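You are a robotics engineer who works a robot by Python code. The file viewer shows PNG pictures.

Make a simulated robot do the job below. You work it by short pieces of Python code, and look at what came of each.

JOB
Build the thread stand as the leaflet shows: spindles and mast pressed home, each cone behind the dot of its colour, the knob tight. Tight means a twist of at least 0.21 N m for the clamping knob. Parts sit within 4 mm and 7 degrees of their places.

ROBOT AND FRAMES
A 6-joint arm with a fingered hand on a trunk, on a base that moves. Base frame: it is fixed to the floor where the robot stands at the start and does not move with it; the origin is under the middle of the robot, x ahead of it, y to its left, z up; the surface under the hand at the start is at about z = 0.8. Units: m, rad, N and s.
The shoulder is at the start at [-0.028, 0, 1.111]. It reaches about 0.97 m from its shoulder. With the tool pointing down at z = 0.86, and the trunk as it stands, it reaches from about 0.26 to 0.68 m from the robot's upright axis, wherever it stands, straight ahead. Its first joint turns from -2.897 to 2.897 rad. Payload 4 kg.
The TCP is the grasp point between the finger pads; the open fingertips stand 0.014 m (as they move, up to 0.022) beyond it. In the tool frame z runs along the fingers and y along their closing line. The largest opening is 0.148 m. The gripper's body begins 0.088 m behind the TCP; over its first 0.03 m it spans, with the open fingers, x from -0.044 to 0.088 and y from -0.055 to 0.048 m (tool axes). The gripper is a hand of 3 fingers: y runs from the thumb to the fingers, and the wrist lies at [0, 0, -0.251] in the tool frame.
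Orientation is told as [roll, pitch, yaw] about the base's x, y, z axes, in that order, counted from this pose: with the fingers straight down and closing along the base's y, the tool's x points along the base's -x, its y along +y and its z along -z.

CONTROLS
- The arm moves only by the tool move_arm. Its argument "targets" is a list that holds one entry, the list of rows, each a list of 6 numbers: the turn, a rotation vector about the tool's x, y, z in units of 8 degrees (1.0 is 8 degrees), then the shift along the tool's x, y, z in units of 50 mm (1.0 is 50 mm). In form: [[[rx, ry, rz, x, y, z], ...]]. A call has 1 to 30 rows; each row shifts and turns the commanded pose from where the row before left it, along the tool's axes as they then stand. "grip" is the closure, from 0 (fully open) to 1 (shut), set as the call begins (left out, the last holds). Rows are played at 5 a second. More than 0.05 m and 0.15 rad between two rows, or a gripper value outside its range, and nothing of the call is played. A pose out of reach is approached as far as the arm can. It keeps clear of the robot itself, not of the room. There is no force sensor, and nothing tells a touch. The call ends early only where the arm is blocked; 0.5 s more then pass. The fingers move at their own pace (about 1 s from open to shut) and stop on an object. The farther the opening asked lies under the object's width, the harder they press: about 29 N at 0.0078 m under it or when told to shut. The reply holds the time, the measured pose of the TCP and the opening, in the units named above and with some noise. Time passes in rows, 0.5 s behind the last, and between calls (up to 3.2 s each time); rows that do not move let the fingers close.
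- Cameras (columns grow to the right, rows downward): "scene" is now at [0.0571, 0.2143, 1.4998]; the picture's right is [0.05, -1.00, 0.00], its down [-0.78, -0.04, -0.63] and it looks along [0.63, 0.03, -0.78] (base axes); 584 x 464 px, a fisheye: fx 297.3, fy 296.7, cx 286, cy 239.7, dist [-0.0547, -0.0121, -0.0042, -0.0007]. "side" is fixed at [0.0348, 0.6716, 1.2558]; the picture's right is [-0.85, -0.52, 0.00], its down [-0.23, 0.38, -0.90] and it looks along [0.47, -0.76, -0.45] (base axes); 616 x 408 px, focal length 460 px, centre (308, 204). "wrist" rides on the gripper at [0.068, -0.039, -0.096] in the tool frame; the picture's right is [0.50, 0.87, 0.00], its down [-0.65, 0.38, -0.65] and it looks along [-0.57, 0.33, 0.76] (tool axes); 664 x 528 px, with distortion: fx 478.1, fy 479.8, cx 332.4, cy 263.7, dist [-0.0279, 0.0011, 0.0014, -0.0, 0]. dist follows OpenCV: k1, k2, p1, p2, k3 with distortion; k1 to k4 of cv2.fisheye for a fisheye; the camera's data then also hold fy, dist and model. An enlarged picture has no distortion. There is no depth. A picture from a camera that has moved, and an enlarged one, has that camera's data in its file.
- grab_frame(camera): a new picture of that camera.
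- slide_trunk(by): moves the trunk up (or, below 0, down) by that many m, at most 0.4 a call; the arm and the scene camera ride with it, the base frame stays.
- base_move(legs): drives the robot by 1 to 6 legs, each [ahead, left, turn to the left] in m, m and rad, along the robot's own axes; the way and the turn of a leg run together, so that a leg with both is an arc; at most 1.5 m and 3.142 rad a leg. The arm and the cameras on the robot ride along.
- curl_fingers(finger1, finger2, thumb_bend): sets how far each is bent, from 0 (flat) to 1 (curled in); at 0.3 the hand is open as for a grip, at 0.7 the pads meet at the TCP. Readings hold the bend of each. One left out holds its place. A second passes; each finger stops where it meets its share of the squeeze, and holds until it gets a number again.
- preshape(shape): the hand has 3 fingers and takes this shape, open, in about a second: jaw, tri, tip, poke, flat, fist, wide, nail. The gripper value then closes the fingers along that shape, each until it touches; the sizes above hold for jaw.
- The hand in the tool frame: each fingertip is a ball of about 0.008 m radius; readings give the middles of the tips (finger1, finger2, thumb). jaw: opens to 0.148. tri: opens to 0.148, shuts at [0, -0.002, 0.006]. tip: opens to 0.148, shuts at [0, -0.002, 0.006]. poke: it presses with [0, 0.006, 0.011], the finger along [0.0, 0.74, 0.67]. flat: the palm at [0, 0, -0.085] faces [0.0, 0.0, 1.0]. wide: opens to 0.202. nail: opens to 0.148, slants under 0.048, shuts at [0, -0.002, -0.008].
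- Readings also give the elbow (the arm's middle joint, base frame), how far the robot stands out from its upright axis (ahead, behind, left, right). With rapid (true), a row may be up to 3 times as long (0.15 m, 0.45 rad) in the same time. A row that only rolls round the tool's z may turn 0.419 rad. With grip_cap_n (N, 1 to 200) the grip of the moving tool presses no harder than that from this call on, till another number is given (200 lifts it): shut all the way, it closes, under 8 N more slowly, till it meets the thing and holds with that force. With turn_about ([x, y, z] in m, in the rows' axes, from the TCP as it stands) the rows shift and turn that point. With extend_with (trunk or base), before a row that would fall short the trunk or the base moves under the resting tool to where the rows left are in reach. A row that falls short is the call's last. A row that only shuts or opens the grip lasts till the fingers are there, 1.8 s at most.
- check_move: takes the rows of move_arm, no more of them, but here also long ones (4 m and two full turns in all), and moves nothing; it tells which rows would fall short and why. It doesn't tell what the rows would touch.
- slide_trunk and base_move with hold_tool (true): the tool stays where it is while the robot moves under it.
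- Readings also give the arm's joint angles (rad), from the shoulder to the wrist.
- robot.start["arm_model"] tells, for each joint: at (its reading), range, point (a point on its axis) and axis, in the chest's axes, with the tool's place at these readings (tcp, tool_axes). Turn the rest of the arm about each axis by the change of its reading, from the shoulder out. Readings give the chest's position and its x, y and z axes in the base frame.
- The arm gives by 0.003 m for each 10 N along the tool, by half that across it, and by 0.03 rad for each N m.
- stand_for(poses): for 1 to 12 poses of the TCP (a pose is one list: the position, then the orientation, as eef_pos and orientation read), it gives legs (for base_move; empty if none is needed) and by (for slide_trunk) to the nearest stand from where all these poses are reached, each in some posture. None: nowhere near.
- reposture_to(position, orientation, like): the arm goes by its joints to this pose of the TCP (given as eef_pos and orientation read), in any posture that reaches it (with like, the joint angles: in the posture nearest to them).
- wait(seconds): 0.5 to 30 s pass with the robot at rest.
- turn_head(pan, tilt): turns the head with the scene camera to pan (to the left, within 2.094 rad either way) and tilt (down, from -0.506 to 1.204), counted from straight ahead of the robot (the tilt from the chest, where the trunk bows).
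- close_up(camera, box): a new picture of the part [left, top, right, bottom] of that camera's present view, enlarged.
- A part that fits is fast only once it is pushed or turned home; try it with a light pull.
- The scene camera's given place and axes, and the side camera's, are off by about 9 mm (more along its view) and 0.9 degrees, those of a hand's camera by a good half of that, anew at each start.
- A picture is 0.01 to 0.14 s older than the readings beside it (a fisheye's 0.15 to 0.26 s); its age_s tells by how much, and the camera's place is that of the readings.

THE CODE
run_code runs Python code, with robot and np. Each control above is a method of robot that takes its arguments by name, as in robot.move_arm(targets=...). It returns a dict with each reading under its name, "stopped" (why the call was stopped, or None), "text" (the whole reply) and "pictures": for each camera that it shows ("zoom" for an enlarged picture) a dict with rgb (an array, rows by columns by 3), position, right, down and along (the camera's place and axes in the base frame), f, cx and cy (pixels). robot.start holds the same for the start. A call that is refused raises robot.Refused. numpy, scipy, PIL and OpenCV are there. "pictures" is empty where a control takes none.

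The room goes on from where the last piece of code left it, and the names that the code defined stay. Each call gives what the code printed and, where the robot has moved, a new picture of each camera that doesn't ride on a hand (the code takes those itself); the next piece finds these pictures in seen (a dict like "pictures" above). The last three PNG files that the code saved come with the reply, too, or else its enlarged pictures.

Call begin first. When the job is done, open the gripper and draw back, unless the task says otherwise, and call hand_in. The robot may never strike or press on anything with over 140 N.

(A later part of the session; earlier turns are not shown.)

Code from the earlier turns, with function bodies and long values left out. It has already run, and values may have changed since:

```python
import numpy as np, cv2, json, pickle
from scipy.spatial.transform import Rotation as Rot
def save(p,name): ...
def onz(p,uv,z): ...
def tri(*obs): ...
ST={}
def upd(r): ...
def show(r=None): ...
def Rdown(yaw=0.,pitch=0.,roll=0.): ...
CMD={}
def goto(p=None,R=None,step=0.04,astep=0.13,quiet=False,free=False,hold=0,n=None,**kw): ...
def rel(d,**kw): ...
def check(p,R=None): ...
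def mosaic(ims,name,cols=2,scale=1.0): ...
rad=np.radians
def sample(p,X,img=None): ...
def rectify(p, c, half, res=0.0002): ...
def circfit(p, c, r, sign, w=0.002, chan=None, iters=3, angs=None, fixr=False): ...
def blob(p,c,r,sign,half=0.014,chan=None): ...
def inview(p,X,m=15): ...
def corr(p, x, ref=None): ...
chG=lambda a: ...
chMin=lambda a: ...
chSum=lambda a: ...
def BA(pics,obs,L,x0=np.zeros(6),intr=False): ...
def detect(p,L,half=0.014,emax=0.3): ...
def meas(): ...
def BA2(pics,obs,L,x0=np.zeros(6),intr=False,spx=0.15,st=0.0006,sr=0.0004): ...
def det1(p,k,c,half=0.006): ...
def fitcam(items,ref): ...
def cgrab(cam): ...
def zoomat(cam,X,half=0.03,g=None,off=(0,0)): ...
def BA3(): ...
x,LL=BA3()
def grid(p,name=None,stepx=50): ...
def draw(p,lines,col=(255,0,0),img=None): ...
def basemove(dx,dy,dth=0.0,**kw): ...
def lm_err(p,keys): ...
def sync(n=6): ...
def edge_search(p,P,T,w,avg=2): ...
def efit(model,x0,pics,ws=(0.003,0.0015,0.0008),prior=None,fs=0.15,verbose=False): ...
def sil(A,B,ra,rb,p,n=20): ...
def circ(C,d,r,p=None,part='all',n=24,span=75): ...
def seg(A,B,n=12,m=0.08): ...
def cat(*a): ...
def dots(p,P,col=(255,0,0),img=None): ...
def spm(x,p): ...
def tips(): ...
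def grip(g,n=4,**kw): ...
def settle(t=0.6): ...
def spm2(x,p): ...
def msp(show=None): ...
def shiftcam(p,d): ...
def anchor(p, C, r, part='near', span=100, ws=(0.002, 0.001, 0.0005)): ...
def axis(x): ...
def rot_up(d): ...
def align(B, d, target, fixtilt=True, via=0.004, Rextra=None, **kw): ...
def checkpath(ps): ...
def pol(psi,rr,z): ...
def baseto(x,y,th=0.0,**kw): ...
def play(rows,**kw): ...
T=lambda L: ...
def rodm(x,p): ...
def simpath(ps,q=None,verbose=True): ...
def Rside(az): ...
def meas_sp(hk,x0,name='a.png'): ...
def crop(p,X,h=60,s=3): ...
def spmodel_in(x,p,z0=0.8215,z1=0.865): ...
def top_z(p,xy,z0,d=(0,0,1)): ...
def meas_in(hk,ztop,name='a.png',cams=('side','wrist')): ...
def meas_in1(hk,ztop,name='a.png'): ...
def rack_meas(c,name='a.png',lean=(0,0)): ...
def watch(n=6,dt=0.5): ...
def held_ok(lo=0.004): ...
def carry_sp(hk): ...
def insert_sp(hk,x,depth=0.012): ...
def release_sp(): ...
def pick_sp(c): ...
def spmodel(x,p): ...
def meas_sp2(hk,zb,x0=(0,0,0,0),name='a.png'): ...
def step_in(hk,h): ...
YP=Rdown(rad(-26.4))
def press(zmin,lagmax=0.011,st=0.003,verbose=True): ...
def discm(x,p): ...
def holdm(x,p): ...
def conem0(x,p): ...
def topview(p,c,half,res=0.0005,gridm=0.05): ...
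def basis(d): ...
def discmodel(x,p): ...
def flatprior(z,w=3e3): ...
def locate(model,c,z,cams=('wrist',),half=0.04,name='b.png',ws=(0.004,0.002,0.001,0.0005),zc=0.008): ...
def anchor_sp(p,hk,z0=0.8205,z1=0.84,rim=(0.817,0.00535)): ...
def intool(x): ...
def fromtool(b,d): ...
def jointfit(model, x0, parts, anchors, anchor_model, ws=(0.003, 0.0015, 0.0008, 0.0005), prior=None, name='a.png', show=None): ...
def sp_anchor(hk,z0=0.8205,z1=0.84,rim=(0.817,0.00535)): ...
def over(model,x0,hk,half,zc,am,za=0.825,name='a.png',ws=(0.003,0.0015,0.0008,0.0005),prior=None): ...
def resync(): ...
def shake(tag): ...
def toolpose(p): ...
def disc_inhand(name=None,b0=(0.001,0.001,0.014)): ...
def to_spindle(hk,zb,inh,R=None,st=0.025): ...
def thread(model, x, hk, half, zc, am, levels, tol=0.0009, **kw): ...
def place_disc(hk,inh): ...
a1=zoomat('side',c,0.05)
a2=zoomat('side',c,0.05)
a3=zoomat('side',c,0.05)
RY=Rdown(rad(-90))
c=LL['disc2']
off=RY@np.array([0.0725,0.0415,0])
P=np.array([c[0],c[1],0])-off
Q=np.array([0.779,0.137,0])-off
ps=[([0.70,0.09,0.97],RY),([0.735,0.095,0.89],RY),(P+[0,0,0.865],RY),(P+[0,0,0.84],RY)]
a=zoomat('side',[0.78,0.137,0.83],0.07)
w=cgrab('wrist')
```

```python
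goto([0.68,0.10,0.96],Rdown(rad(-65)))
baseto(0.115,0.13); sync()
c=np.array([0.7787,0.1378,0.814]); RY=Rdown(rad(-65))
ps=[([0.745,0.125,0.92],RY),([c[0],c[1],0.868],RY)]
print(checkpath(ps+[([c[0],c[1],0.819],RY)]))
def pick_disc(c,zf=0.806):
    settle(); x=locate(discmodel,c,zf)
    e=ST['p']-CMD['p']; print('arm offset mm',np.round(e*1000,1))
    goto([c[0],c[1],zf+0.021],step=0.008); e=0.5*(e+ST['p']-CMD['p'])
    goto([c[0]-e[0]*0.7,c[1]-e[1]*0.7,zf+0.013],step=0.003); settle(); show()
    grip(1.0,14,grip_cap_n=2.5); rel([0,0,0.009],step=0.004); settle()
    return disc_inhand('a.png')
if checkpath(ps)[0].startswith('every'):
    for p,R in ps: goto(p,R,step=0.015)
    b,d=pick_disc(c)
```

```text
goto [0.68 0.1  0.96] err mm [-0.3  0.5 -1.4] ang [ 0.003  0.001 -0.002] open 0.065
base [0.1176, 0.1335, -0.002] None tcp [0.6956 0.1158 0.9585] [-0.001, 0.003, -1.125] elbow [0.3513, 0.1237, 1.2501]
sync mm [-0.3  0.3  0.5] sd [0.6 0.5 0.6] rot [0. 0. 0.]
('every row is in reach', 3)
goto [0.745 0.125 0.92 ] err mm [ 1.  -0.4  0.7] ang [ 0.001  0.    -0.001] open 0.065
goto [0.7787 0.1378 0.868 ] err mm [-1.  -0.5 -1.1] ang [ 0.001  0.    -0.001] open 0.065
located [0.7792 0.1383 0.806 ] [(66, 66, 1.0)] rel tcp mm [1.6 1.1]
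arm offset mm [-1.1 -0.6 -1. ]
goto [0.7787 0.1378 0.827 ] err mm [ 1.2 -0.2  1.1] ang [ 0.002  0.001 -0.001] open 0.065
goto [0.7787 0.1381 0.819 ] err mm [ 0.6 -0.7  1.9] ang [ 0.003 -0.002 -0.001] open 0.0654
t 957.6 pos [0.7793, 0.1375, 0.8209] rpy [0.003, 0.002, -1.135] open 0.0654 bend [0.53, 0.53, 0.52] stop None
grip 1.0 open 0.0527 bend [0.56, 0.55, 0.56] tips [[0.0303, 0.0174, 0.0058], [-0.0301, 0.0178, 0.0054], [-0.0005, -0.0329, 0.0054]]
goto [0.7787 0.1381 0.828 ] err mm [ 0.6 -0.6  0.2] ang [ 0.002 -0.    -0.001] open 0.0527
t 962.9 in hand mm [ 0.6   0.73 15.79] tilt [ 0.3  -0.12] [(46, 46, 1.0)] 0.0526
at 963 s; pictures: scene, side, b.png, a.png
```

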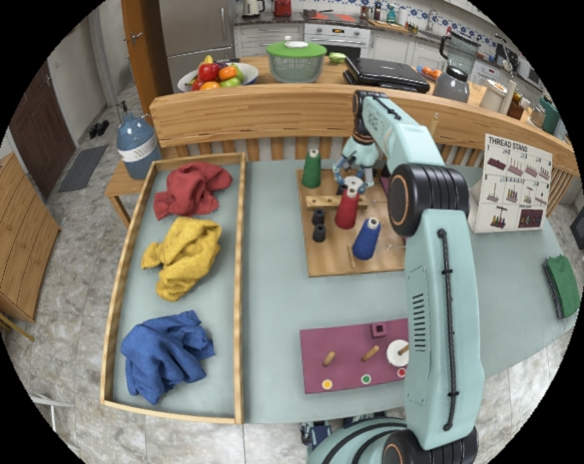

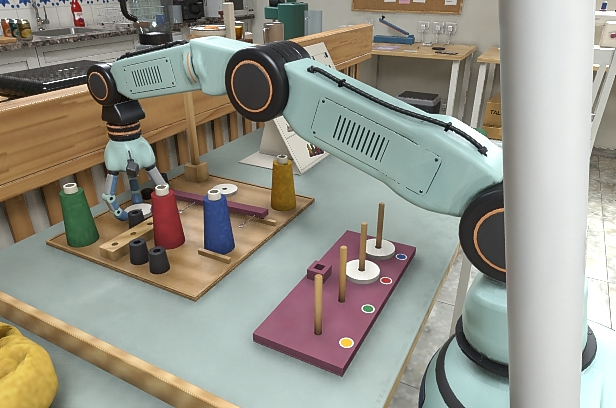

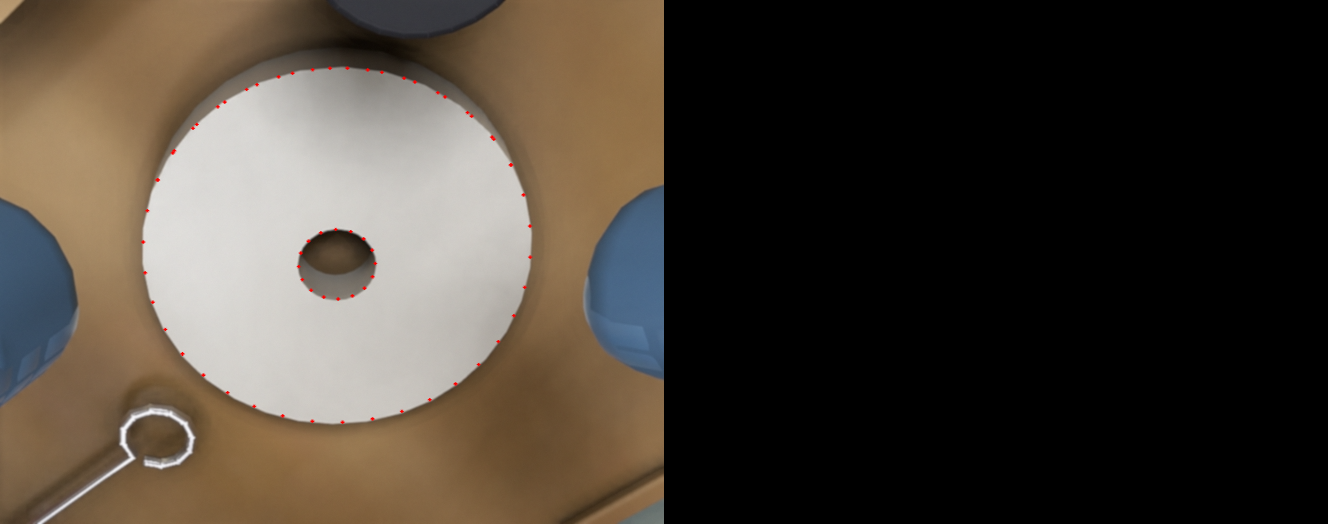

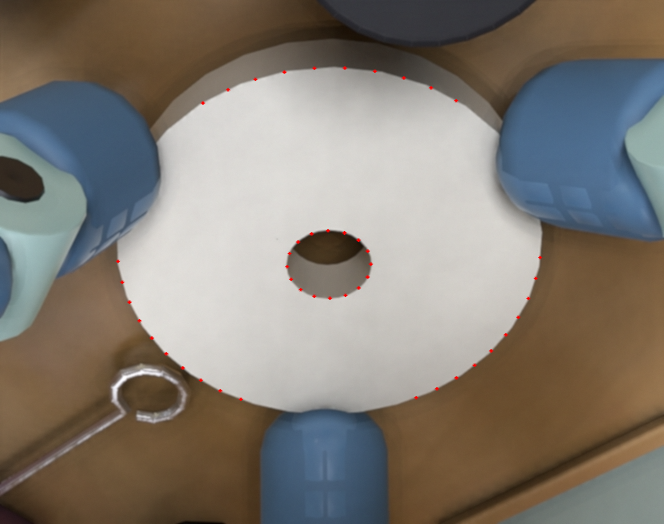

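```python
for p in [[c[0],c[1],0.868],[0.745,0.12,0.92],[0.715,0.09,0.957],[0.52,0.09,0.96]]: goto(p,step=0.018,quiet=True)
goto([0.50,0.15,0.96],YP,step=0.02,astep=0.1,quiet=True)
baseto(0.01,0.13); sync(4); b,d=disc_inhand()
if held_ok(0.045): print(place_disc('h1',(b,np.array([0,0,-1.]))))
```

```text
base [0.0057, 0.1266, -0.003] None tcp [0.3919 0.1447 0.9604] [0.003, -0.002, -0.469] elbow [0.0736, 0.1266, 1.3506]
sync mm [ 0.3 -1.1  0.3] sd [0.4 0.2 0.4] rot [0. 0. 0.]
t 975.6 in hand mm [ 0.4   1.13 16.08] tilt [ 0.86 -0.05] [(46, 46, 1.0)] 0.0533
open 0.0533 [[0.0297, 0.0171, 0.0063], [-0.0298, 0.0164, 0.0051], [-0.0003, -0.0325, 0.0055]]
goto [0.2871 0.176  0.9331] err mm [ 0.3  1.  -0.7] ang [0.    0.003 0.003] open 0.0529
open 0.0529 [[0.0297, 0.0171, 0.0063], [-0.0293, 0.0182, 0.0054], [-0.0003, -0.0325, 0.0055]]
off mm [-0.94  1.73] z 0.9173 tilt [0.65 0.34] wshift [ 0.1 -0.2  0.7] [(53, 66, 0.96), (59, 66, 0.95), (44, 44, 0.91)] GOOD
off mm [-0.01  0.07] z 0.9172 tilt [ 0.25 -0.12] wshift [ 1.1 -0.2 -0.6] [(53, 66, 0.96), (59, 66, 0.97), (44, 44, 0.91)] GOOD
off mm [-0.12 -0.92] z 0.9108 tilt [-0.49 -1.18] wshift [-0.5  0.1  0.1] [(52, 66, 0.92), (57, 66, 1.0), (44, 44, 0.91)] GOOD
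off mm [0.38 0.05] z 0.9065 tilt [-0.25  0.18] wshift [-1.  -0.2 -0. ] [(57, 66, 0.93), (58, 66, 0.98), (44, 44, 0.91)] GOOD
off mm [ 0.09 -0.16] z 0.8993 tilt [-0.42 -0.1 ] wshift [-0.1 -0.3 -0.6] [(57, 66, 0.96), (59, 66, 0.97), (40, 44, 0.9)] GOOD
goto [0.2877 0.1752 0.8335] err mm [-1.2  0.9  1. ] ang [-0.    -0.002  0.001] open 0.0521
open 0.0521 [[0.0298, 0.0172, 0.0053], [-0.03, 0.0167, 0.0059], [-0.0007, -0.0316, 0.0062]]
grip 0.56 open 0.0656 bend [0.52, 0.52, 0.52] tips [[0.0352, 0.0206, 0.0053], [-0.0354, 0.0201, 0.0062], [0.0004, -0.0399, 0.0055]]
goto [0.2877 0.1752 0.96  ] err mm [-0.5  1.6 -1. ] ang [-0.001 -0.004  0.001] open 0.0657
[ 0.2868  0.1771  0.8167 -0.0007  0.0004] [(63, 66, 0.95)]
True
at 992 s; pictures: scene, side, a.png, b.png
```

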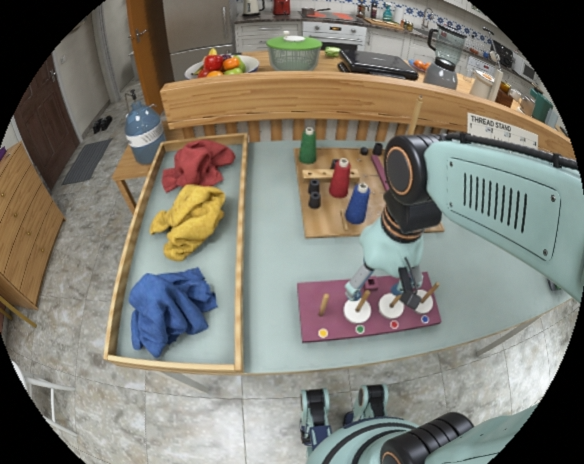

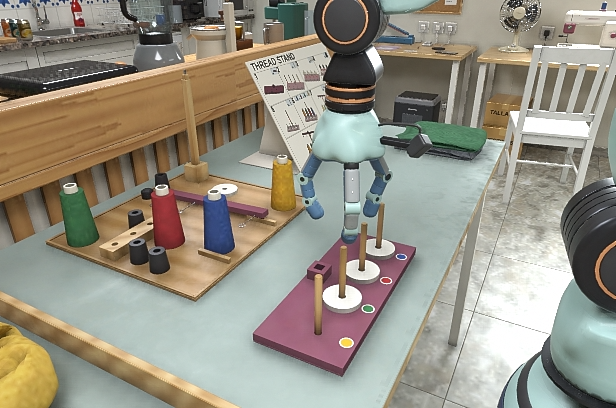

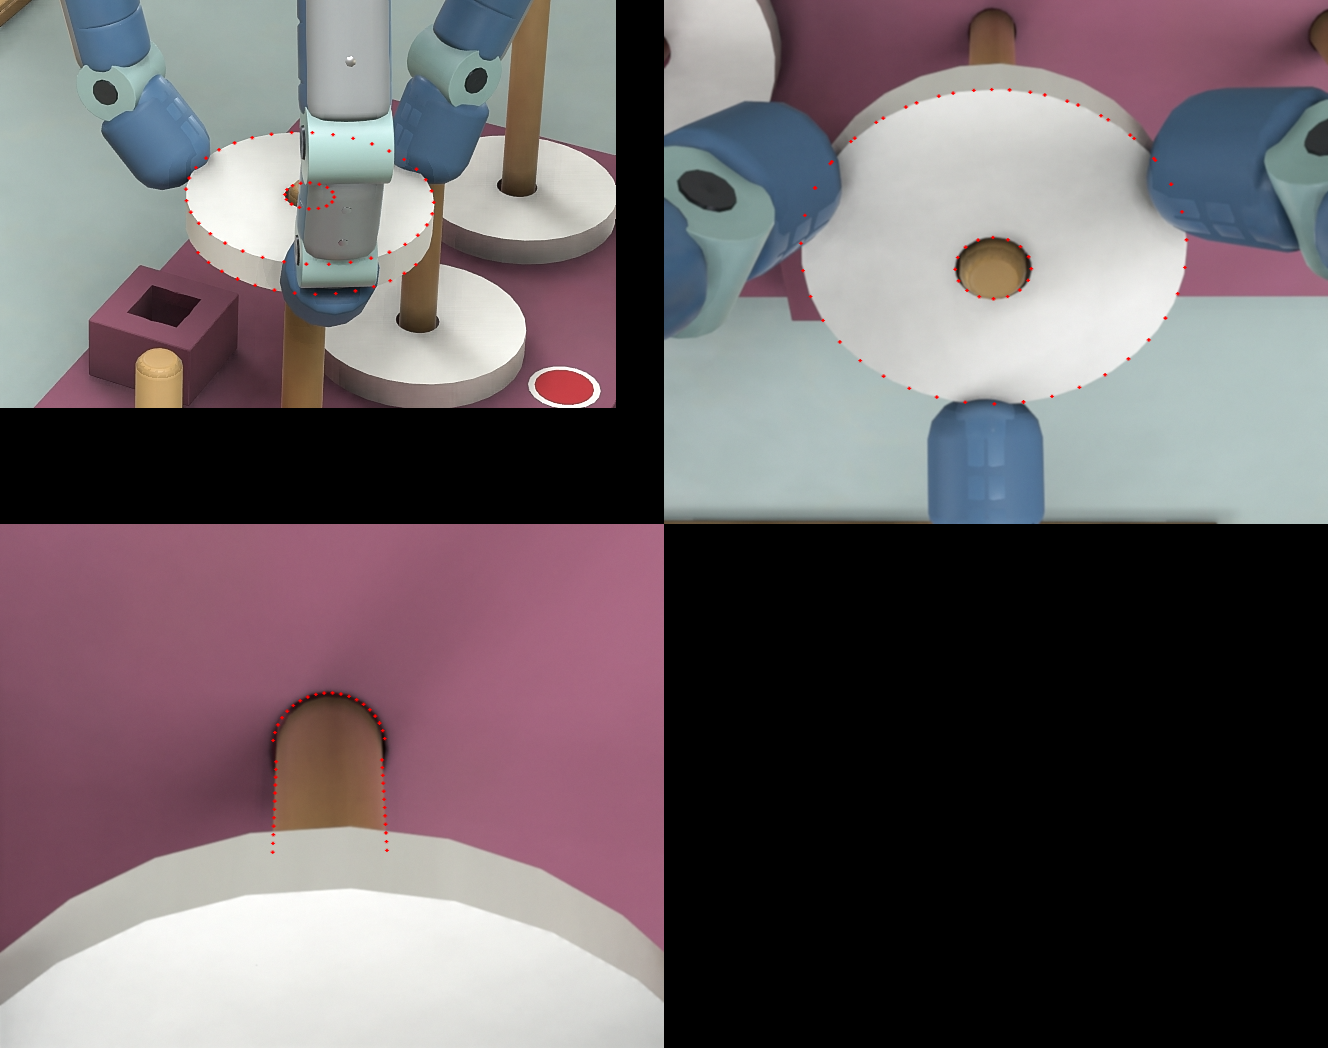

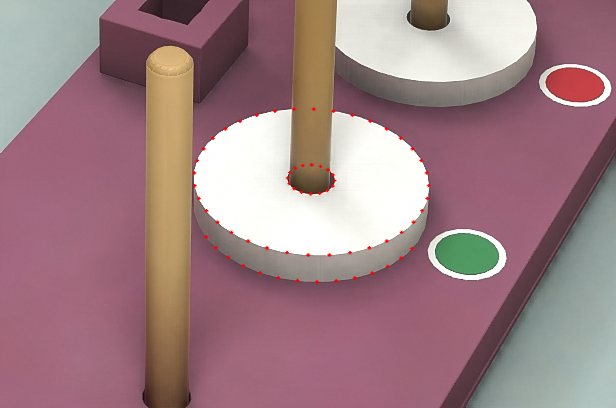

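```python
goto([0.40,0.12,0.99]); baseto(0.07,0.04); sync()
gs=cgrab('side'); c=onz(gs,(224,189),0.814); print(c)
goto([0.62,0.0,0.98],YP); goto([c[0]-0.01,c[1],0.95],step=0.03); goto([c[0],c[1],0.87],step=0.02); settle()
x=locate(discmodel,c,0.806); c=np.r_[x[:2],0.814]
b,d=pick_disc(c)
```

```text
goto [0.4  0.12 0.99] err mm [-0.3 -1.  -3.2] ang [0.001 0.001 0.001] open 0.0657
base [0.0739, 0.0387, 0.004] None tcp [0.4649 0.0308 0.9876] [-0.011, -0.012, -0.46] elbow [0.1357, 0.0371, 1.3528]
sync mm [ 0.  -0.3  0.5] sd [0.9 0.7 0.4] rot [0. 0. 0.]
[ 0.7069 -0.0422  0.814 ]
goto [0.62 0.   0.98] err mm [-1.1 -2.  -0.6] ang [-0.006 -0.003 -0.   ] open 0.0657
goto [ 0.6969 -0.0422  0.95  ] err mm [-0.2  1.8 -1.6] ang [ 0.004  0.    -0.   ] open 0.0657
goto [ 0.7069 -0.0422  0.87  ] err mm [-1.4  1.6 -0.5] ang [ 0.004  0.    -0.   ] open 0.0657
located [ 0.7055 -0.0443  0.806 ] [(66, 66, 0.91)] rel tcp mm [-0.2 -3.3]
located [ 0.7055 -0.0443  0.806 ] [(66, 66, 0.92)] rel tcp mm [-0.2 -3.3]
arm offset mm [-1.2  1.2 -0.7]
goto [ 0.7055 -0.0443  0.827 ] err mm [-0.5  1.4 -1.8] ang [ 0.005 -0.    -0.   ] open 0.0657
goto [ 0.7061 -0.0452  0.819 ] err mm [-1.1  0.4  1.4] ang [ 0.004 -0.007  0.001] open 0.0657
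t 1008.3 pos [0.7049, -0.045, 0.8202] rpy [0.009, -0.002, -0.46] open 0.0657 bend [0.52, 0.52, 0.52] stop None
grip 1.0 open 0.053 bend [0.55, 0.56, 0.56] tips [[0.0309, 0.0167, 0.0066], [-0.0299, 0.0162, 0.0059], [0.0003, -0.0321, 0.0062]]
goto [ 0.7061 -0.0452  0.828 ] err mm [-0.4  2.4  0.5] ang [ 0.005 -0.001 -0.   ] open 0.0527
t 1012.8 in hand mm [-0.08  3.55 15.57] tilt [-0.   0.6] [(46, 46, 1.0)] 0.0527
at 1013 s; pictures: scene, side, b.png, a.png
```

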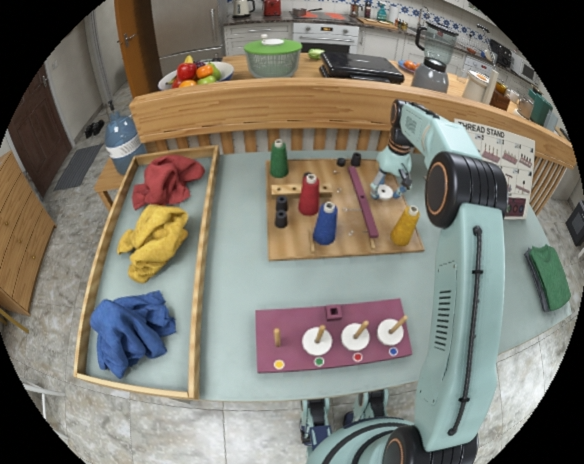

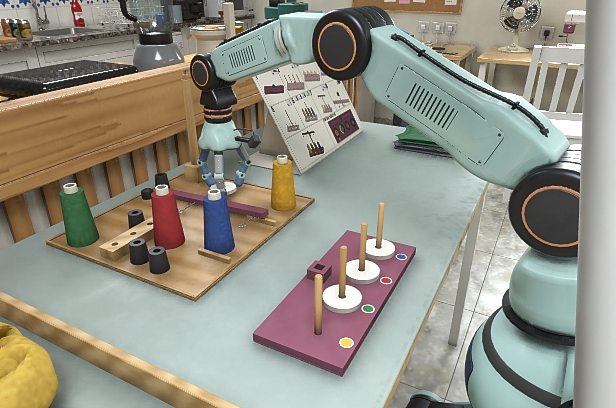

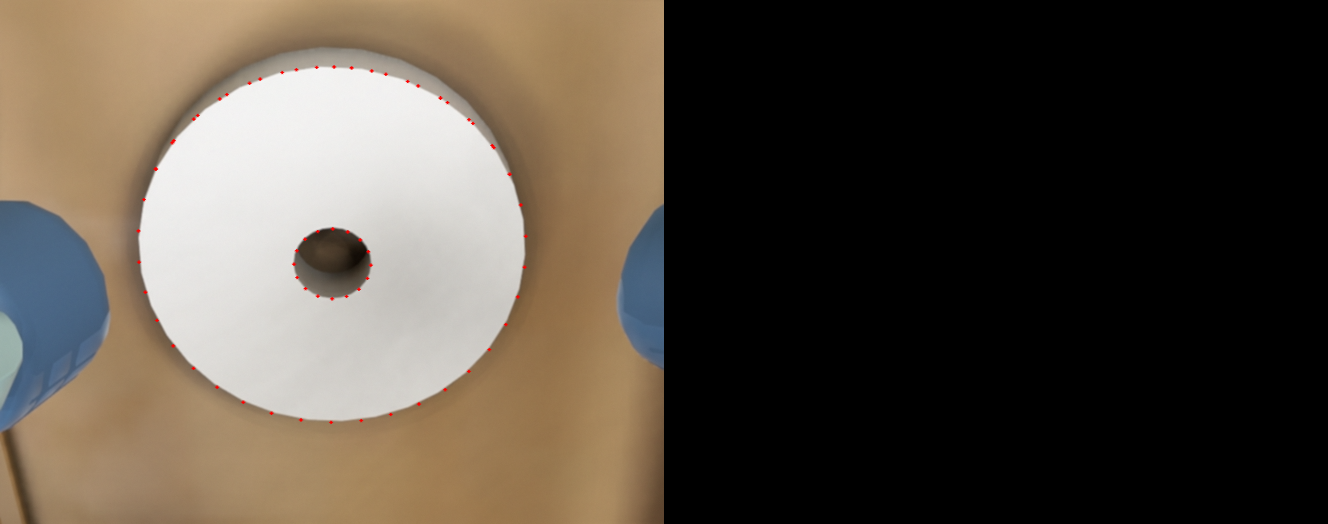

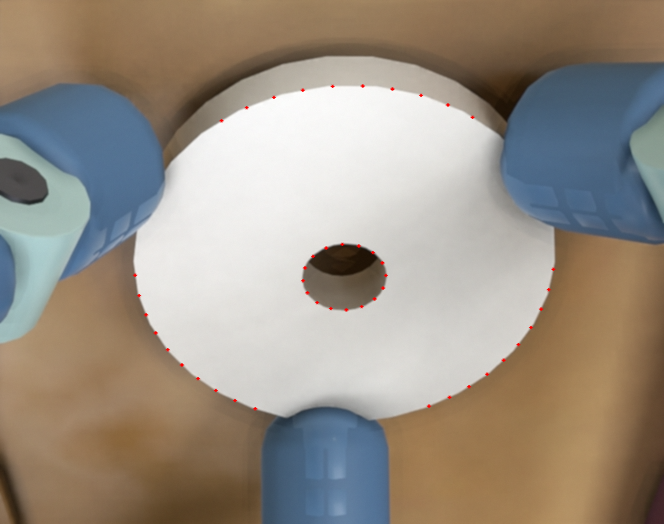

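```python
for p in [[0.70,-0.04,0.90],[0.685,-0.02,0.96],[0.60,0.04,0.962],[0.45,0.10,0.96],[0.40,0.22,0.955]]: goto(p,step=0.02,quiet=True)
settle(); b,d=disc_inhand(b0=b)
print(check([0.282,0.255,0.832]))
if held_ok(0.045): print(place_disc('h0',(b,np.array([0,0,-1.]))))
```

```text
t 1021.3 in hand mm [-0.01  3.3  16.4 ] tilt [-0.31  2.01] [(46, 46, 1.0)] 0.0517
every row is in reach
fingertips at the last pose, as now bent (base frame): [[0.263, 0.285, 0.825], [0.317, 0.258, 0.825], [0.268, 0.228, 0.825]]
open 0.0517 [[0.0302, 0.0165, 0.0054], [-0.0299, 0.0162, 0.0059], [0.0003, -0.0321, 0.0062]]
goto [0.2807 0.2519 0.9334] err mm [-0.   2.4 -0.9] ang [ 0.005  0.002 -0.   ] open 0.0517
open 0.0517 [[0.0302, 0.0165, 0.0054], [-0.0299, 0.0162, 0.0059], [0.0003, -0.0321, 0.0062]]
off mm [-0.42  2.39] z 0.9163 tilt [1.47 1.43] wshift [ 0.1  0.6 -1. ] [(58, 66, 0.98), (61, 66, 0.93), (44, 44, 0.98)] GOOD
off mm [-0.15 -1.06] z 0.9167 tilt [-0.01  0.04] wshift [ 0.7 -0.6 -0. ] [(56, 66, 0.88), (61, 66, 0.95), (44, 44, 0.93)] GOOD
off mm [-0.96  0.36] z 0.912 tilt [ 0.03 -0.02] wshift [-0.5  0.5  0.8] [(60, 66, 0.87), (61, 66, 0.98), (44, 44, 0.93)] GOOD
off mm [-0.31  0.36] z 0.9063 tilt [0.18 0.03] wshift [-1.7  1.7  0.2] [(59, 66, 0.98), (61, 66, 0.95), (44, 44, 0.86)] GOOD
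off mm [ 0.86 -0.61] z 0.8996 tilt [ 0.08 -0.07] wshift [-0.3 -0.4  0.6] [(59, 66, 0.97), (61, 66, 0.98), (44, 44, 0.89)] GOOD
goto [0.2812 0.2497 0.8335] err mm [-0.7  3.  -2.2] ang [ 0.002 -0.002  0.002] open 0.0514
open 0.0514 [[0.0299, 0.0169, 0.0056], [-0.0299, 0.0159, 0.0057], [-0.0001, -0.0318, 0.0052]]
grip 0.56 open 0.0642 bend [0.53, 0.52, 0.53] tips [[0.0358, 0.0195, 0.0059], [-0.0352, 0.0195, 0.0056], [-0.0003, -0.0412, 0.0062]]
goto [0.2812 0.2497 0.96  ] err mm [-1.3  1.1 -0.5] ang [ 0.003 -0.004  0.004] open 0.0652
[ 0.283   0.255   0.8164 -0.0013  0.0009] [(60, 66, 0.98)]
True
at 1038 s; pictures: scene, side, a.png, b.png
```

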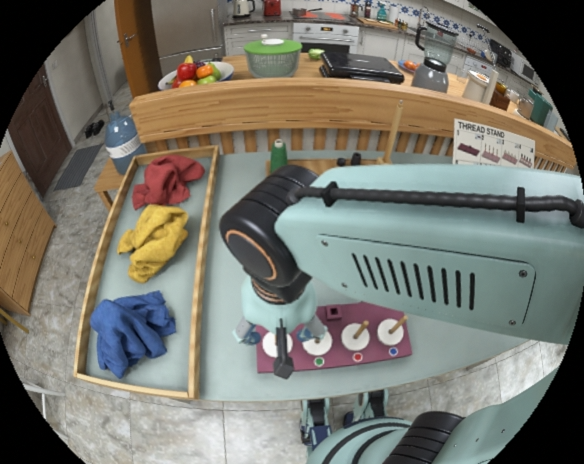

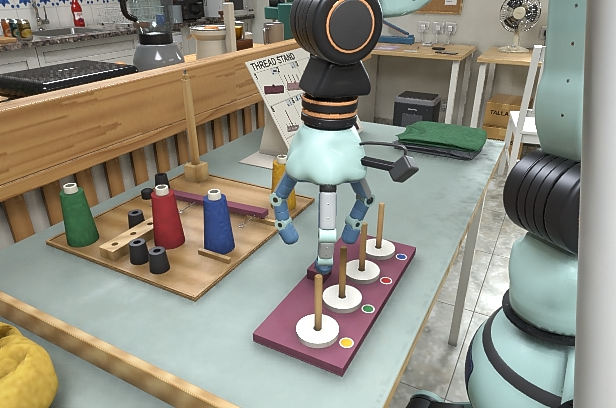

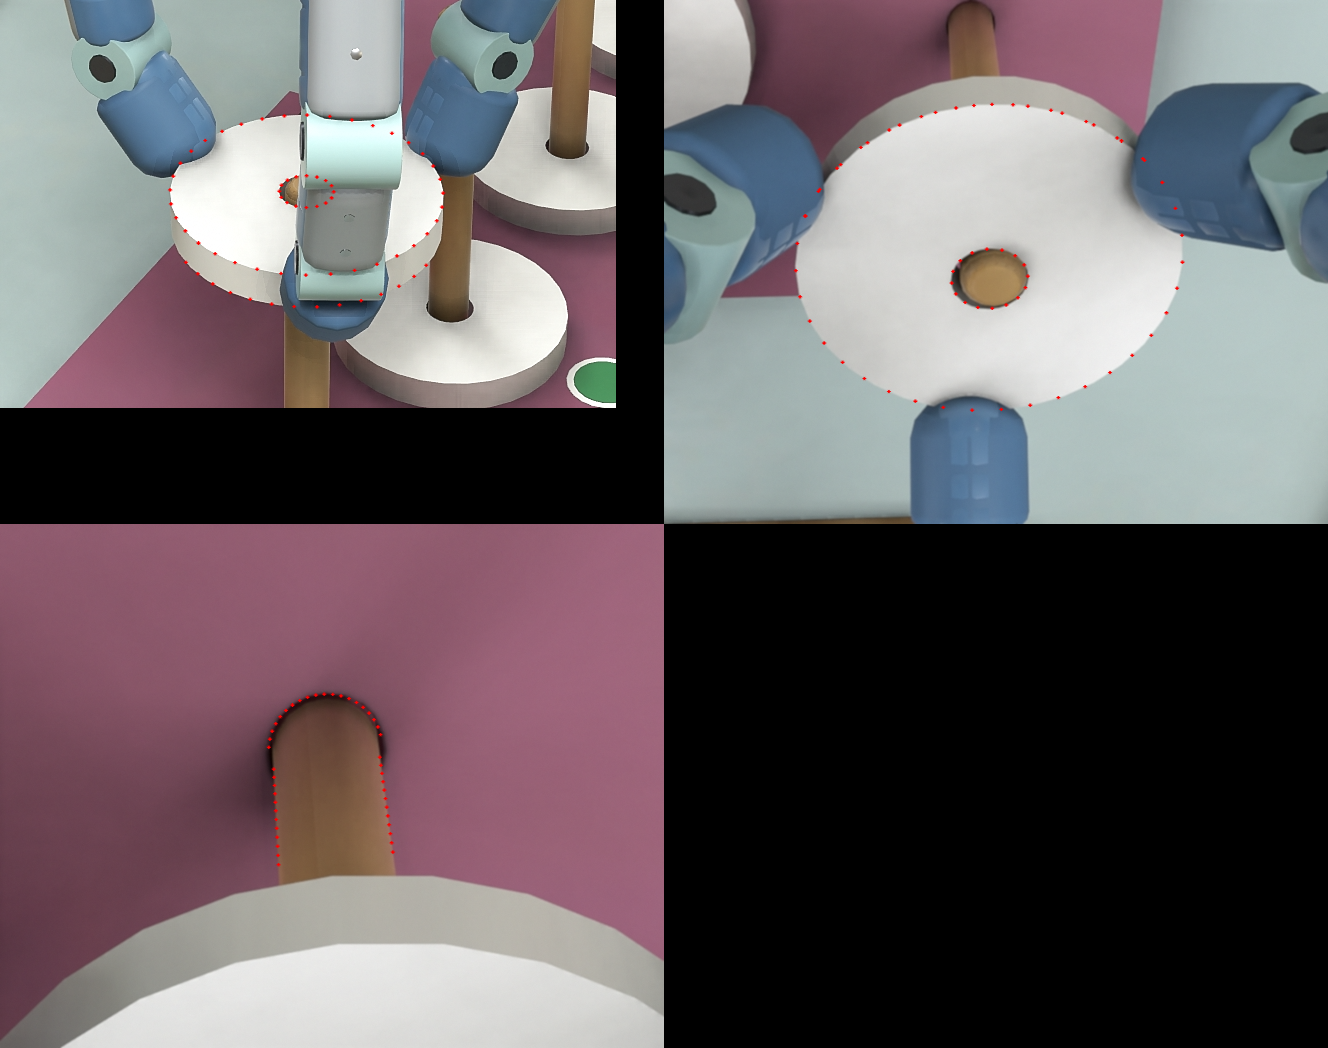

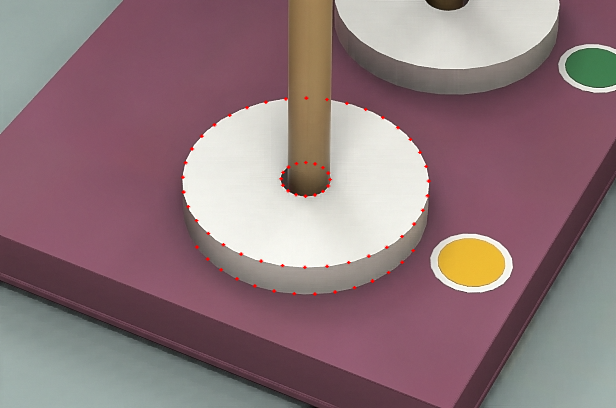

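```python
lib10 = r'''
def hand_spheres(g):
    rho=0.008+0.074*(1-g); 
    dj=np.interp(rho,[0.008,0.019,0.0446,0.082],[0.025,0.033,0.052,0.081]); mj=np.interp(rho,[0.008,0.019,0.0446,0.082],[0.044,0.050,0.062,0.076])
    ch=np.array([[rho,0.006],[dj,-0.014],[mj,-0.047],[0.04,-0.09]]); S=[]
    for a in (30,150,270):
        for i in range(3):
            for s in np.linspace(0,1,5):
                q=ch[i]+(ch[i+1]-ch[i])*s; S.append([q[0]*np.cos(rad(a)),q[0]*np.sin(rad(a)),q[1],0.0088 if i==0 and s==0 else 0.0105])
    for a in range(0,360,20):
        for zz,rr in [(-0.1,0.04),(-0.125,0.036),(-0.16,0.028),(-0.2,0.032),(-0.25,0.04)]: S.append([rr*np.cos(rad(a)),rr*np.sin(rad(a)),zz,0.013])
    S.append([0,0,-0.1,0.012]); S.append([0.02,0,-0.1,0.012]); S.append([-0.02,0,-0.1,0.012]); S.append([0,0.02,-0.1,0.012]); S.append([0,-0.02,-0.1,0.012])
    S.append([0.075,-0.043,-0.107,0.021]); S.append([0.055,-0.032,-0.112,0.01])
    return np.array(S)
def sd_cone(P,c,z0,z1,r0,r1):
    rr=np.hypot(P[:,0]-c[0],P[:,1]-c[1]); r=np.interp(P[:,2],[z0,z1],[r0,r1]); dz=np.maximum(z0-P[:,2],P[:,2]-z1); dr=rr-r
    return np.where((dz>0)&(dr>0),np.hypot(dz,dr),np.maximum(dz,dr))
def sd_box(P,c,h,yaw=0.):
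    q=np.abs((P-np.array(c))@Rot.from_euler('z',yaw).as_matrix())-np.array(h); return np.linalg.norm(np.maximum(q,0),axis=1)+np.minimum(q.max(1),0)
def cone_obs(c,z0=0.806): return lambda P: np.minimum(sd_cone(P,c,z0,z0+0.0995,0.0278,0.0194),sd_cone(P,c,z0,z0+0.112,0.0112,0.0112))
def hold_obs(c,z0=0.806): return lambda P: sd_cone(P,c,z0,z0+0.036,0.017,0.0135)
OBST={}
def clearance(p,R,g,skip=(),full=False):
    S=hand_spheres(g); P=np.array(p)+S[:,:3]@R.T
    d={k:round(float((f(P)-S[:,3]).min())*1000,1) for k,f in OBST.items() if k not in skip}
    s=sorted(d.items(),key=lambda t:t[1]); return s if full else s[:2]
def best_yaw(p,g,skip=(),lo=-240,hi=70,tilt=None,n=4):
    out=[]
    for y in range(lo,hi,4):
        R=Rdown(rad(y)) if tilt is None else tilt@Rdown(rad(y)); c=clearance(p,R,g,skip); out.append((c[0][1],y,c))
    best=[]
    for o in sorted(out,key=lambda t:-t[0]):
        if all(abs(o[1]-b[1])>30 for b in best): best.append(o)
    for b in best[:n]: print(b)
'''
open('lib10.py','w').write(lib10); exec(lib10)
TY=rad(3.0)
for k in ['blue','red','green','yellow']: OBST[k]=cone_obs(LL[k])
HC={'holdA':LL['holdA'][:2],'holdB':LL['holdB'][:2],'holdC':np.array([0.7365,0.1755]),'holdD':np.array([0.8395,0.020])}
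for k in HC: OBST[k]=hold_obs(HC[k])
OBST['rack']=lambda P: sd_box(P,[0.7012,0.1945,0.817],[0.0175,0.083,0.011],TY)
OBST['knob']=lambda P: sd_cone(P,[0.8345,0.068],0.806,0.823,0.0145,0.0145)
OBST['mast']=lambda P: np.minimum(sd_box(P,[0.8154,-0.0685,0.826],[0.022,0.022,0.02],TY),sd_box(P,[0.814,-0.067,0.94],[0.01,0.01,0.13],TY))
OBST['bar']=lambda P: sd_box(P,[0.677,0.031,0.818],[0.139,0.0105,0.012],TY)
OBST['fence']=lambda P: 0.925-P[:,0]
OBST['rimback']=lambda P: sd_box(P,[0.8535,0.1,0.806],[0.003,0.2,0.004],TY)
for k in ['holdA','holdB','holdC']:
    print(k); best_yaw([HC[k][0],HC[k][1],0.838],0.74,skip=(k,)+(('holdA',) if k=='holdB' else ()))
gs=cgrab('side'); a=zoomat('side',[0.9,0.05,0.95],0.15,gs); gc=cgrab('scene'); save(grid(a),'a.png')
print(tri((gs,(8,128)),(gc,(300,112))))
```

```text
holdA
(10.6, -228, [('holdB', 10.6), ('red', 13.4)])
(10.6, -108, [('holdB', 10.6), ('red', 13.4)])
(10.6, 12, [('holdB', 10.6), ('red', 13.4)])
(6.9, -188, [('holdB', 6.9), ('red', 8.0)])
holdB
(8.4, -204, [('red', 8.4), ('rack', 9.8)])
(8.4, -84, [('red', 8.4), ('rack', 9.8)])
(8.4, 36, [('red', 8.4), ('rack', 9.8)])
(1.1, -172, [('rack', 1.1), ('red', 14.9)])
holdC
(-4.0, -148, [('rack', -4.0), ('green', 6.5)])
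(-4.0, -28, [('rack', -4.0), ('red', 6.0)])
(-4.8, -240, [('rack', -4.8), ('red', 16.7)])
(-4.8, -208, [('rack', -4.8), ('red', 3.5)])
(array([0.9731, 0.2175, 0.9554]), [0.0427, 0.0427])
at 1038 s; pictures: a.png
```

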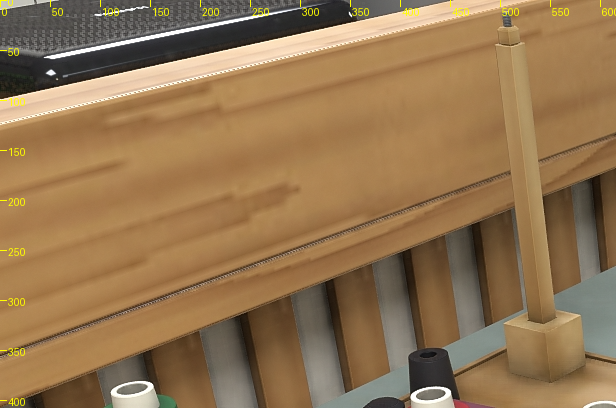

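```python
def holdmodel(x,p):
    B,d=axis(x); Tp=B+d*0.036
    return cat(sil(B+d*0.002,B+d*0.034,0.0167,0.0137,p,10),circ(B,d,0.0169,p,'near',14,60),circ(Tp,d,0.0135,p,'all',18),circ(Tp,d,0.0058,p,'all',14))
def arm_off(n=3):
    es=[]
    for i in range(n):
        rel([0,0,0.003 if i%2==0 else -0.003],quiet=True); es.append(ST['p']-CMD['p'])
    m=np.mean(es,0); CMD['p']=CMD['p']+m*0.8; return np.round(m*1000,1)
def pick_hold(c,R,zg=0.838,cap=5,g=0.74,zh=0.875):
    goto([c[0],c[1],zh],R,step=0.02); print('off',arm_off(4)); goto([c[0],c[1],zh],quiet=True); settle()
    x=locate(holdmodel,c,0.806,half=0.03,zc=0.02)
    cc=0.5*(x[:2]+c[:2]); goto([cc[0],cc[1],zg],step=0.008); settle()
    grip(1.0,10,grip_cap_n=cap); rel([0,0,0.02],step=0.005); settle(); held_ok()
    return ST['R'].T@(np.r_[cc,0.806+0.02]-CMD['p']),np.array([0,0,-1.])
def place_hold(hk,inh,R=None):
    C=LL[hk]; R=YP if R is None else R; p=np.array([C[0],C[1],0.917])-R@inh[0]; am=sp_anchor(hk,0.829,0.865,None)
    goto(p+[0,0,0.015],R,step=0.025,astep=0.1,quiet=True); goto(p,step=0.006); settle()
    if not held_ok(0.015): return False
    x,ok=over(holdmodel,fromtool(*inh),hk,0.03,0.018,am,za=0.845,ws=(0.004,0.002,0.001,0.0005))
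    if ok: x,ok=thread(holdmodel,x,hk,0.03,0.018,am,[0.9115,0.907,0.899],za=0.845)
    if not ok: return False
    e=x[:2]-C[:2]; rel([-e[0]*0.7,-e[1]*0.7,-0.01],step=0.005,quiet=True); rel([0,0,0.8265-(x[2]-0.01)],step=0.007); settle(); held_ok()
    return True
def release_hold(hk,g=0.72):
    C=LL[hk]; grip(g,5); rel([0,0,0.10],step=0.02)
    p=zoomat('side',C+[0,0,0.03],0.05); xx,info=efit(holdmodel,[C[0],C[1],0.825,0,0],[p],prior=lambda v:[(v[0]-C[0])*500,(v[1]-C[1])*500]); print(xx,info); save(dots(p,holdmodel(xx,p)[0]),'b.png')
goto([0.40,0.2,0.99]); baseto(0.01,0.15); grip(0.74,5,grip_cap_n=10); sync(4)
RY=Rdown(rad(-108)); c=HC['holdA']
goto([c[0],c[1],0.96],RY)
inh=pick_hold(c,RY); del OBST['holdA']
mosaic([zoomat('side',CMD['p'],0.05),cgrab('wrist')],'a.png')
```

```text
goto [0.4  0.2  0.99] err mm [-0.4  0.4  0.3] ang [ 0.006 -0.001  0.002] open 0.0652
base [0.0083, 0.148, -0.001] None tcp [0.3366 0.3114 0.989 ] [0.038, -0.015, -0.462] elbow [0.0457, 0.1509, 1.3586]
grip 0.74 open 0.0388 bend [0.6, 0.6, 0.6] tips [[0.0234, 0.014, 0.0065], [-0.0234, 0.0141, 0.0062], [0.0006, -0.0265, 0.0065]]
sync mm [ 0.5 -1.2 -0.6] sd [0.6 0.6 0.6] rot [ 0.0009  0.004  -0.001 ]
goto [0.5958 0.2501 0.96  ] err mm [-1.5  1.3  1.4] ang [-0.001 -0.001 -0.003] open 0.0388
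goto [0.5958 0.2501 0.875 ] err mm [-0.9  2.4  2.6] ang [ 0.001 -0.003 -0.001] open 0.0388
off [-1.4  0.9  1.2]
located [0.5957 0.25   0.806 ] [(66, 66, 0.94)] rel tcp mm [-1.2  0.9]
goto [0.5958 0.2501 0.838 ] err mm [ 1.1  0.8 -0.1] ang [ 0.001 -0.003 -0.001] open 0.0388
grip 1.0 open 0.0215 bend [0.64, 0.64, 0.64] tips [[0.0169, 0.0106, 0.0059], [-0.0151, 0.0101, 0.0055], [0.0003, -0.0181, 0.0069]]
goto [0.5958 0.2501 0.858 ] err mm [ 0.   0.  -0.9] ang [ 0.    -0.005 -0.001] open 0.0215
open 0.0215 [[0.0169, 0.0106, 0.0059], [-0.0151, 0.0101, 0.0055], [0.0003, -0.0181, 0.0069]]
at 1060 s; pictures: scene, side, b.png, a.png
```

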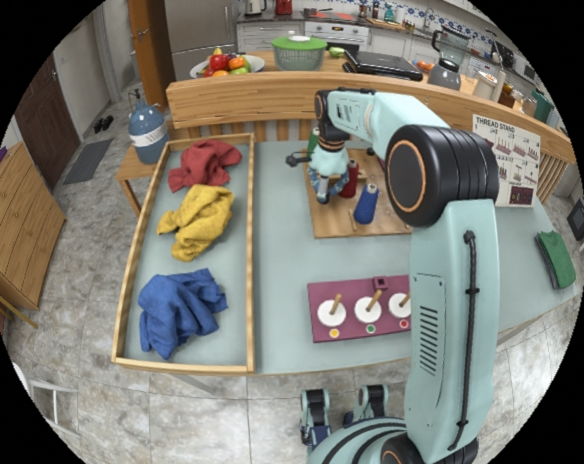

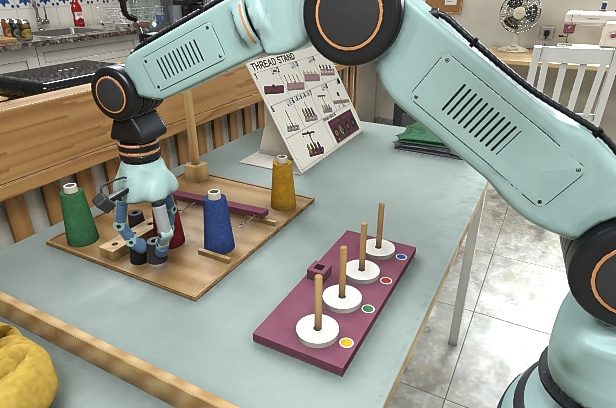

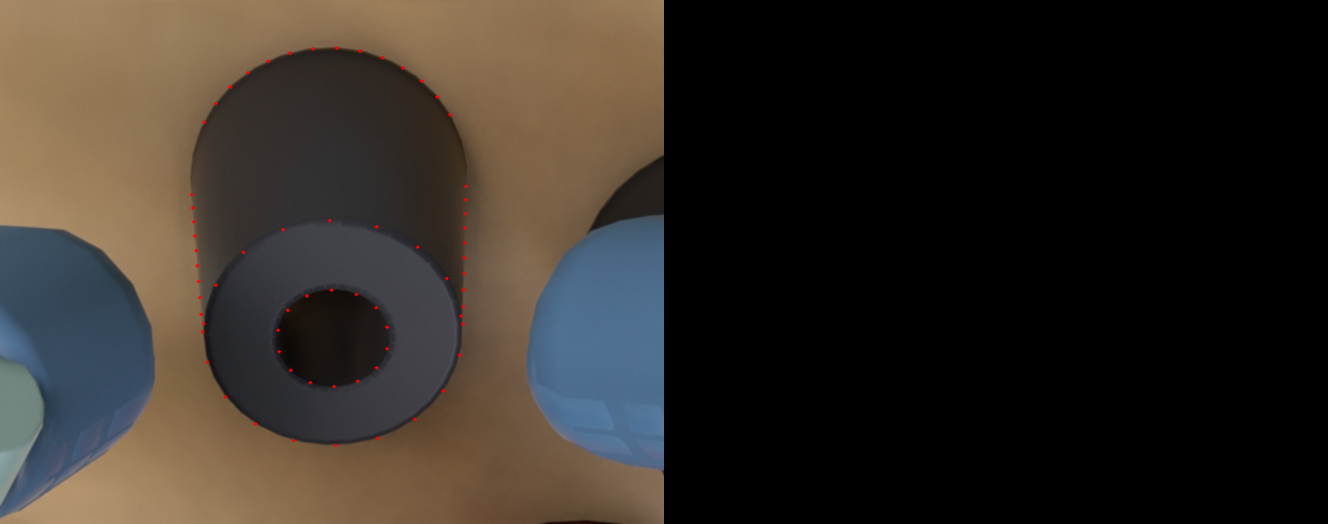

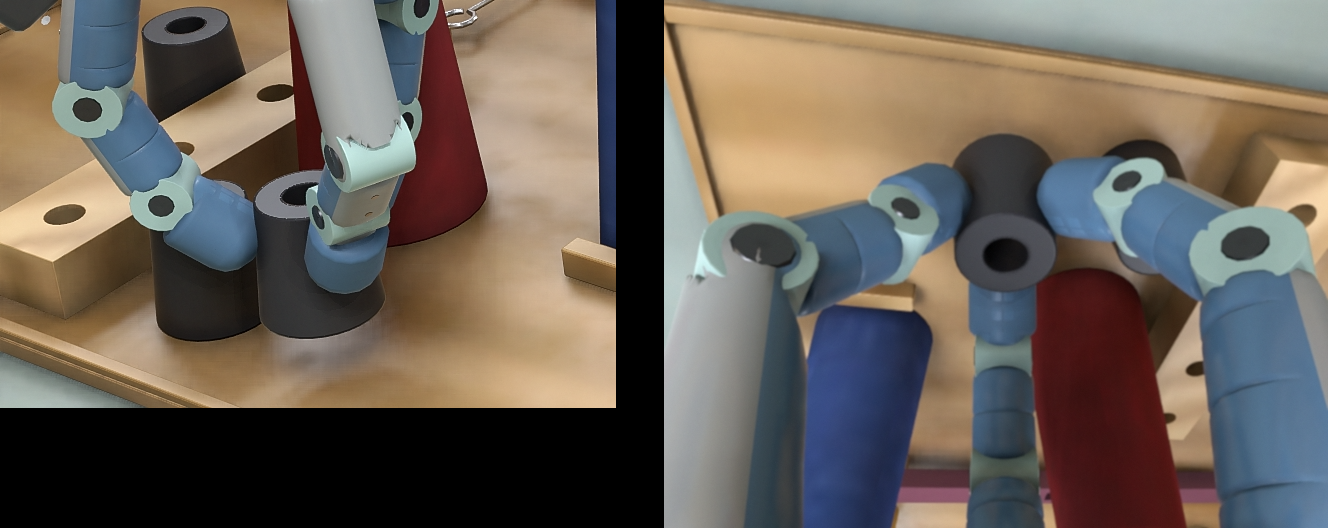

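```python
YH=Rdown(rad(10))
rel([0,0,0.115],step=0.025,quiet=True); goto([0.42,0.21,0.975],YH,step=0.03,quiet=True)
ok=place_hold('h1',inh,YH); print(ok)
if ok: release_hold('h1')
```

```text
goto [0.2871 0.1773 0.949 ] err mm [-0.1 -0.4  0. ] ang [-0.004 -0.002  0.002] open 0.0216
open 0.0216 [[0.0169, 0.0106, 0.0059], [-0.0161, 0.0089, 0.0063], [0.0003, -0.0181, 0.0069]]
off mm [-0.97 -0.38] z 0.9172 tilt [-0.79  0.47] wshift [ 0.7  0.6 -0.5] [(63, 66, 0.86), (53, 66, 0.92), (24, 24, 1.0)] GOOD
off mm [-0.08 -0.11] z 0.9105 tilt [0.69 0.47] wshift [0.8 1.  0.3] [(63, 66, 0.86), (53, 66, 0.92), (24, 24, 1.0)] GOOD
off mm [-1.14  0.7 ] z 0.9078 tilt [ 2.31 -1.17] wshift [ 0.6  0.  -0.6] [(64, 66, 0.88), (53, 66, 0.91), (24, 24, 1.0)] GOOD
off mm [ 0.17 -0.05] z 0.8992 tilt [ 1.31 -0.86] wshift [ 0.   0.4 -0.9] [(64, 66, 0.86), (53, 66, 0.96), (24, 24, 1.0)] GOOD
goto [0.2887 0.1766 0.8583] err mm [-0.3 -0.7  0.3] ang [-0.003  0.006  0.003] open 0.0224
open 0.0224 [[0.0172, 0.0091, 0.0047], [-0.0167, 0.009, 0.0056], [0.0003, -0.0181, 0.0069]]
True
grip 0.72 open 0.0421 bend [0.59, 0.59, 0.59] tips [[0.0238, 0.0143, 0.0052], [-0.0253, 0.0138, 0.0057], [0.0, -0.0294, 0.0056]]
goto [0.2887 0.1766 0.9583] err mm [ 0.2 -1.8 -1.1] ang [-0.004  0.002  0.002] open 0.0421
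[ 0.2882  0.177   0.8239  0.0066 -0.0146] [(60, 66, 0.87)]
at 1080 s; pictures: scene, side, a.png, b.png
```

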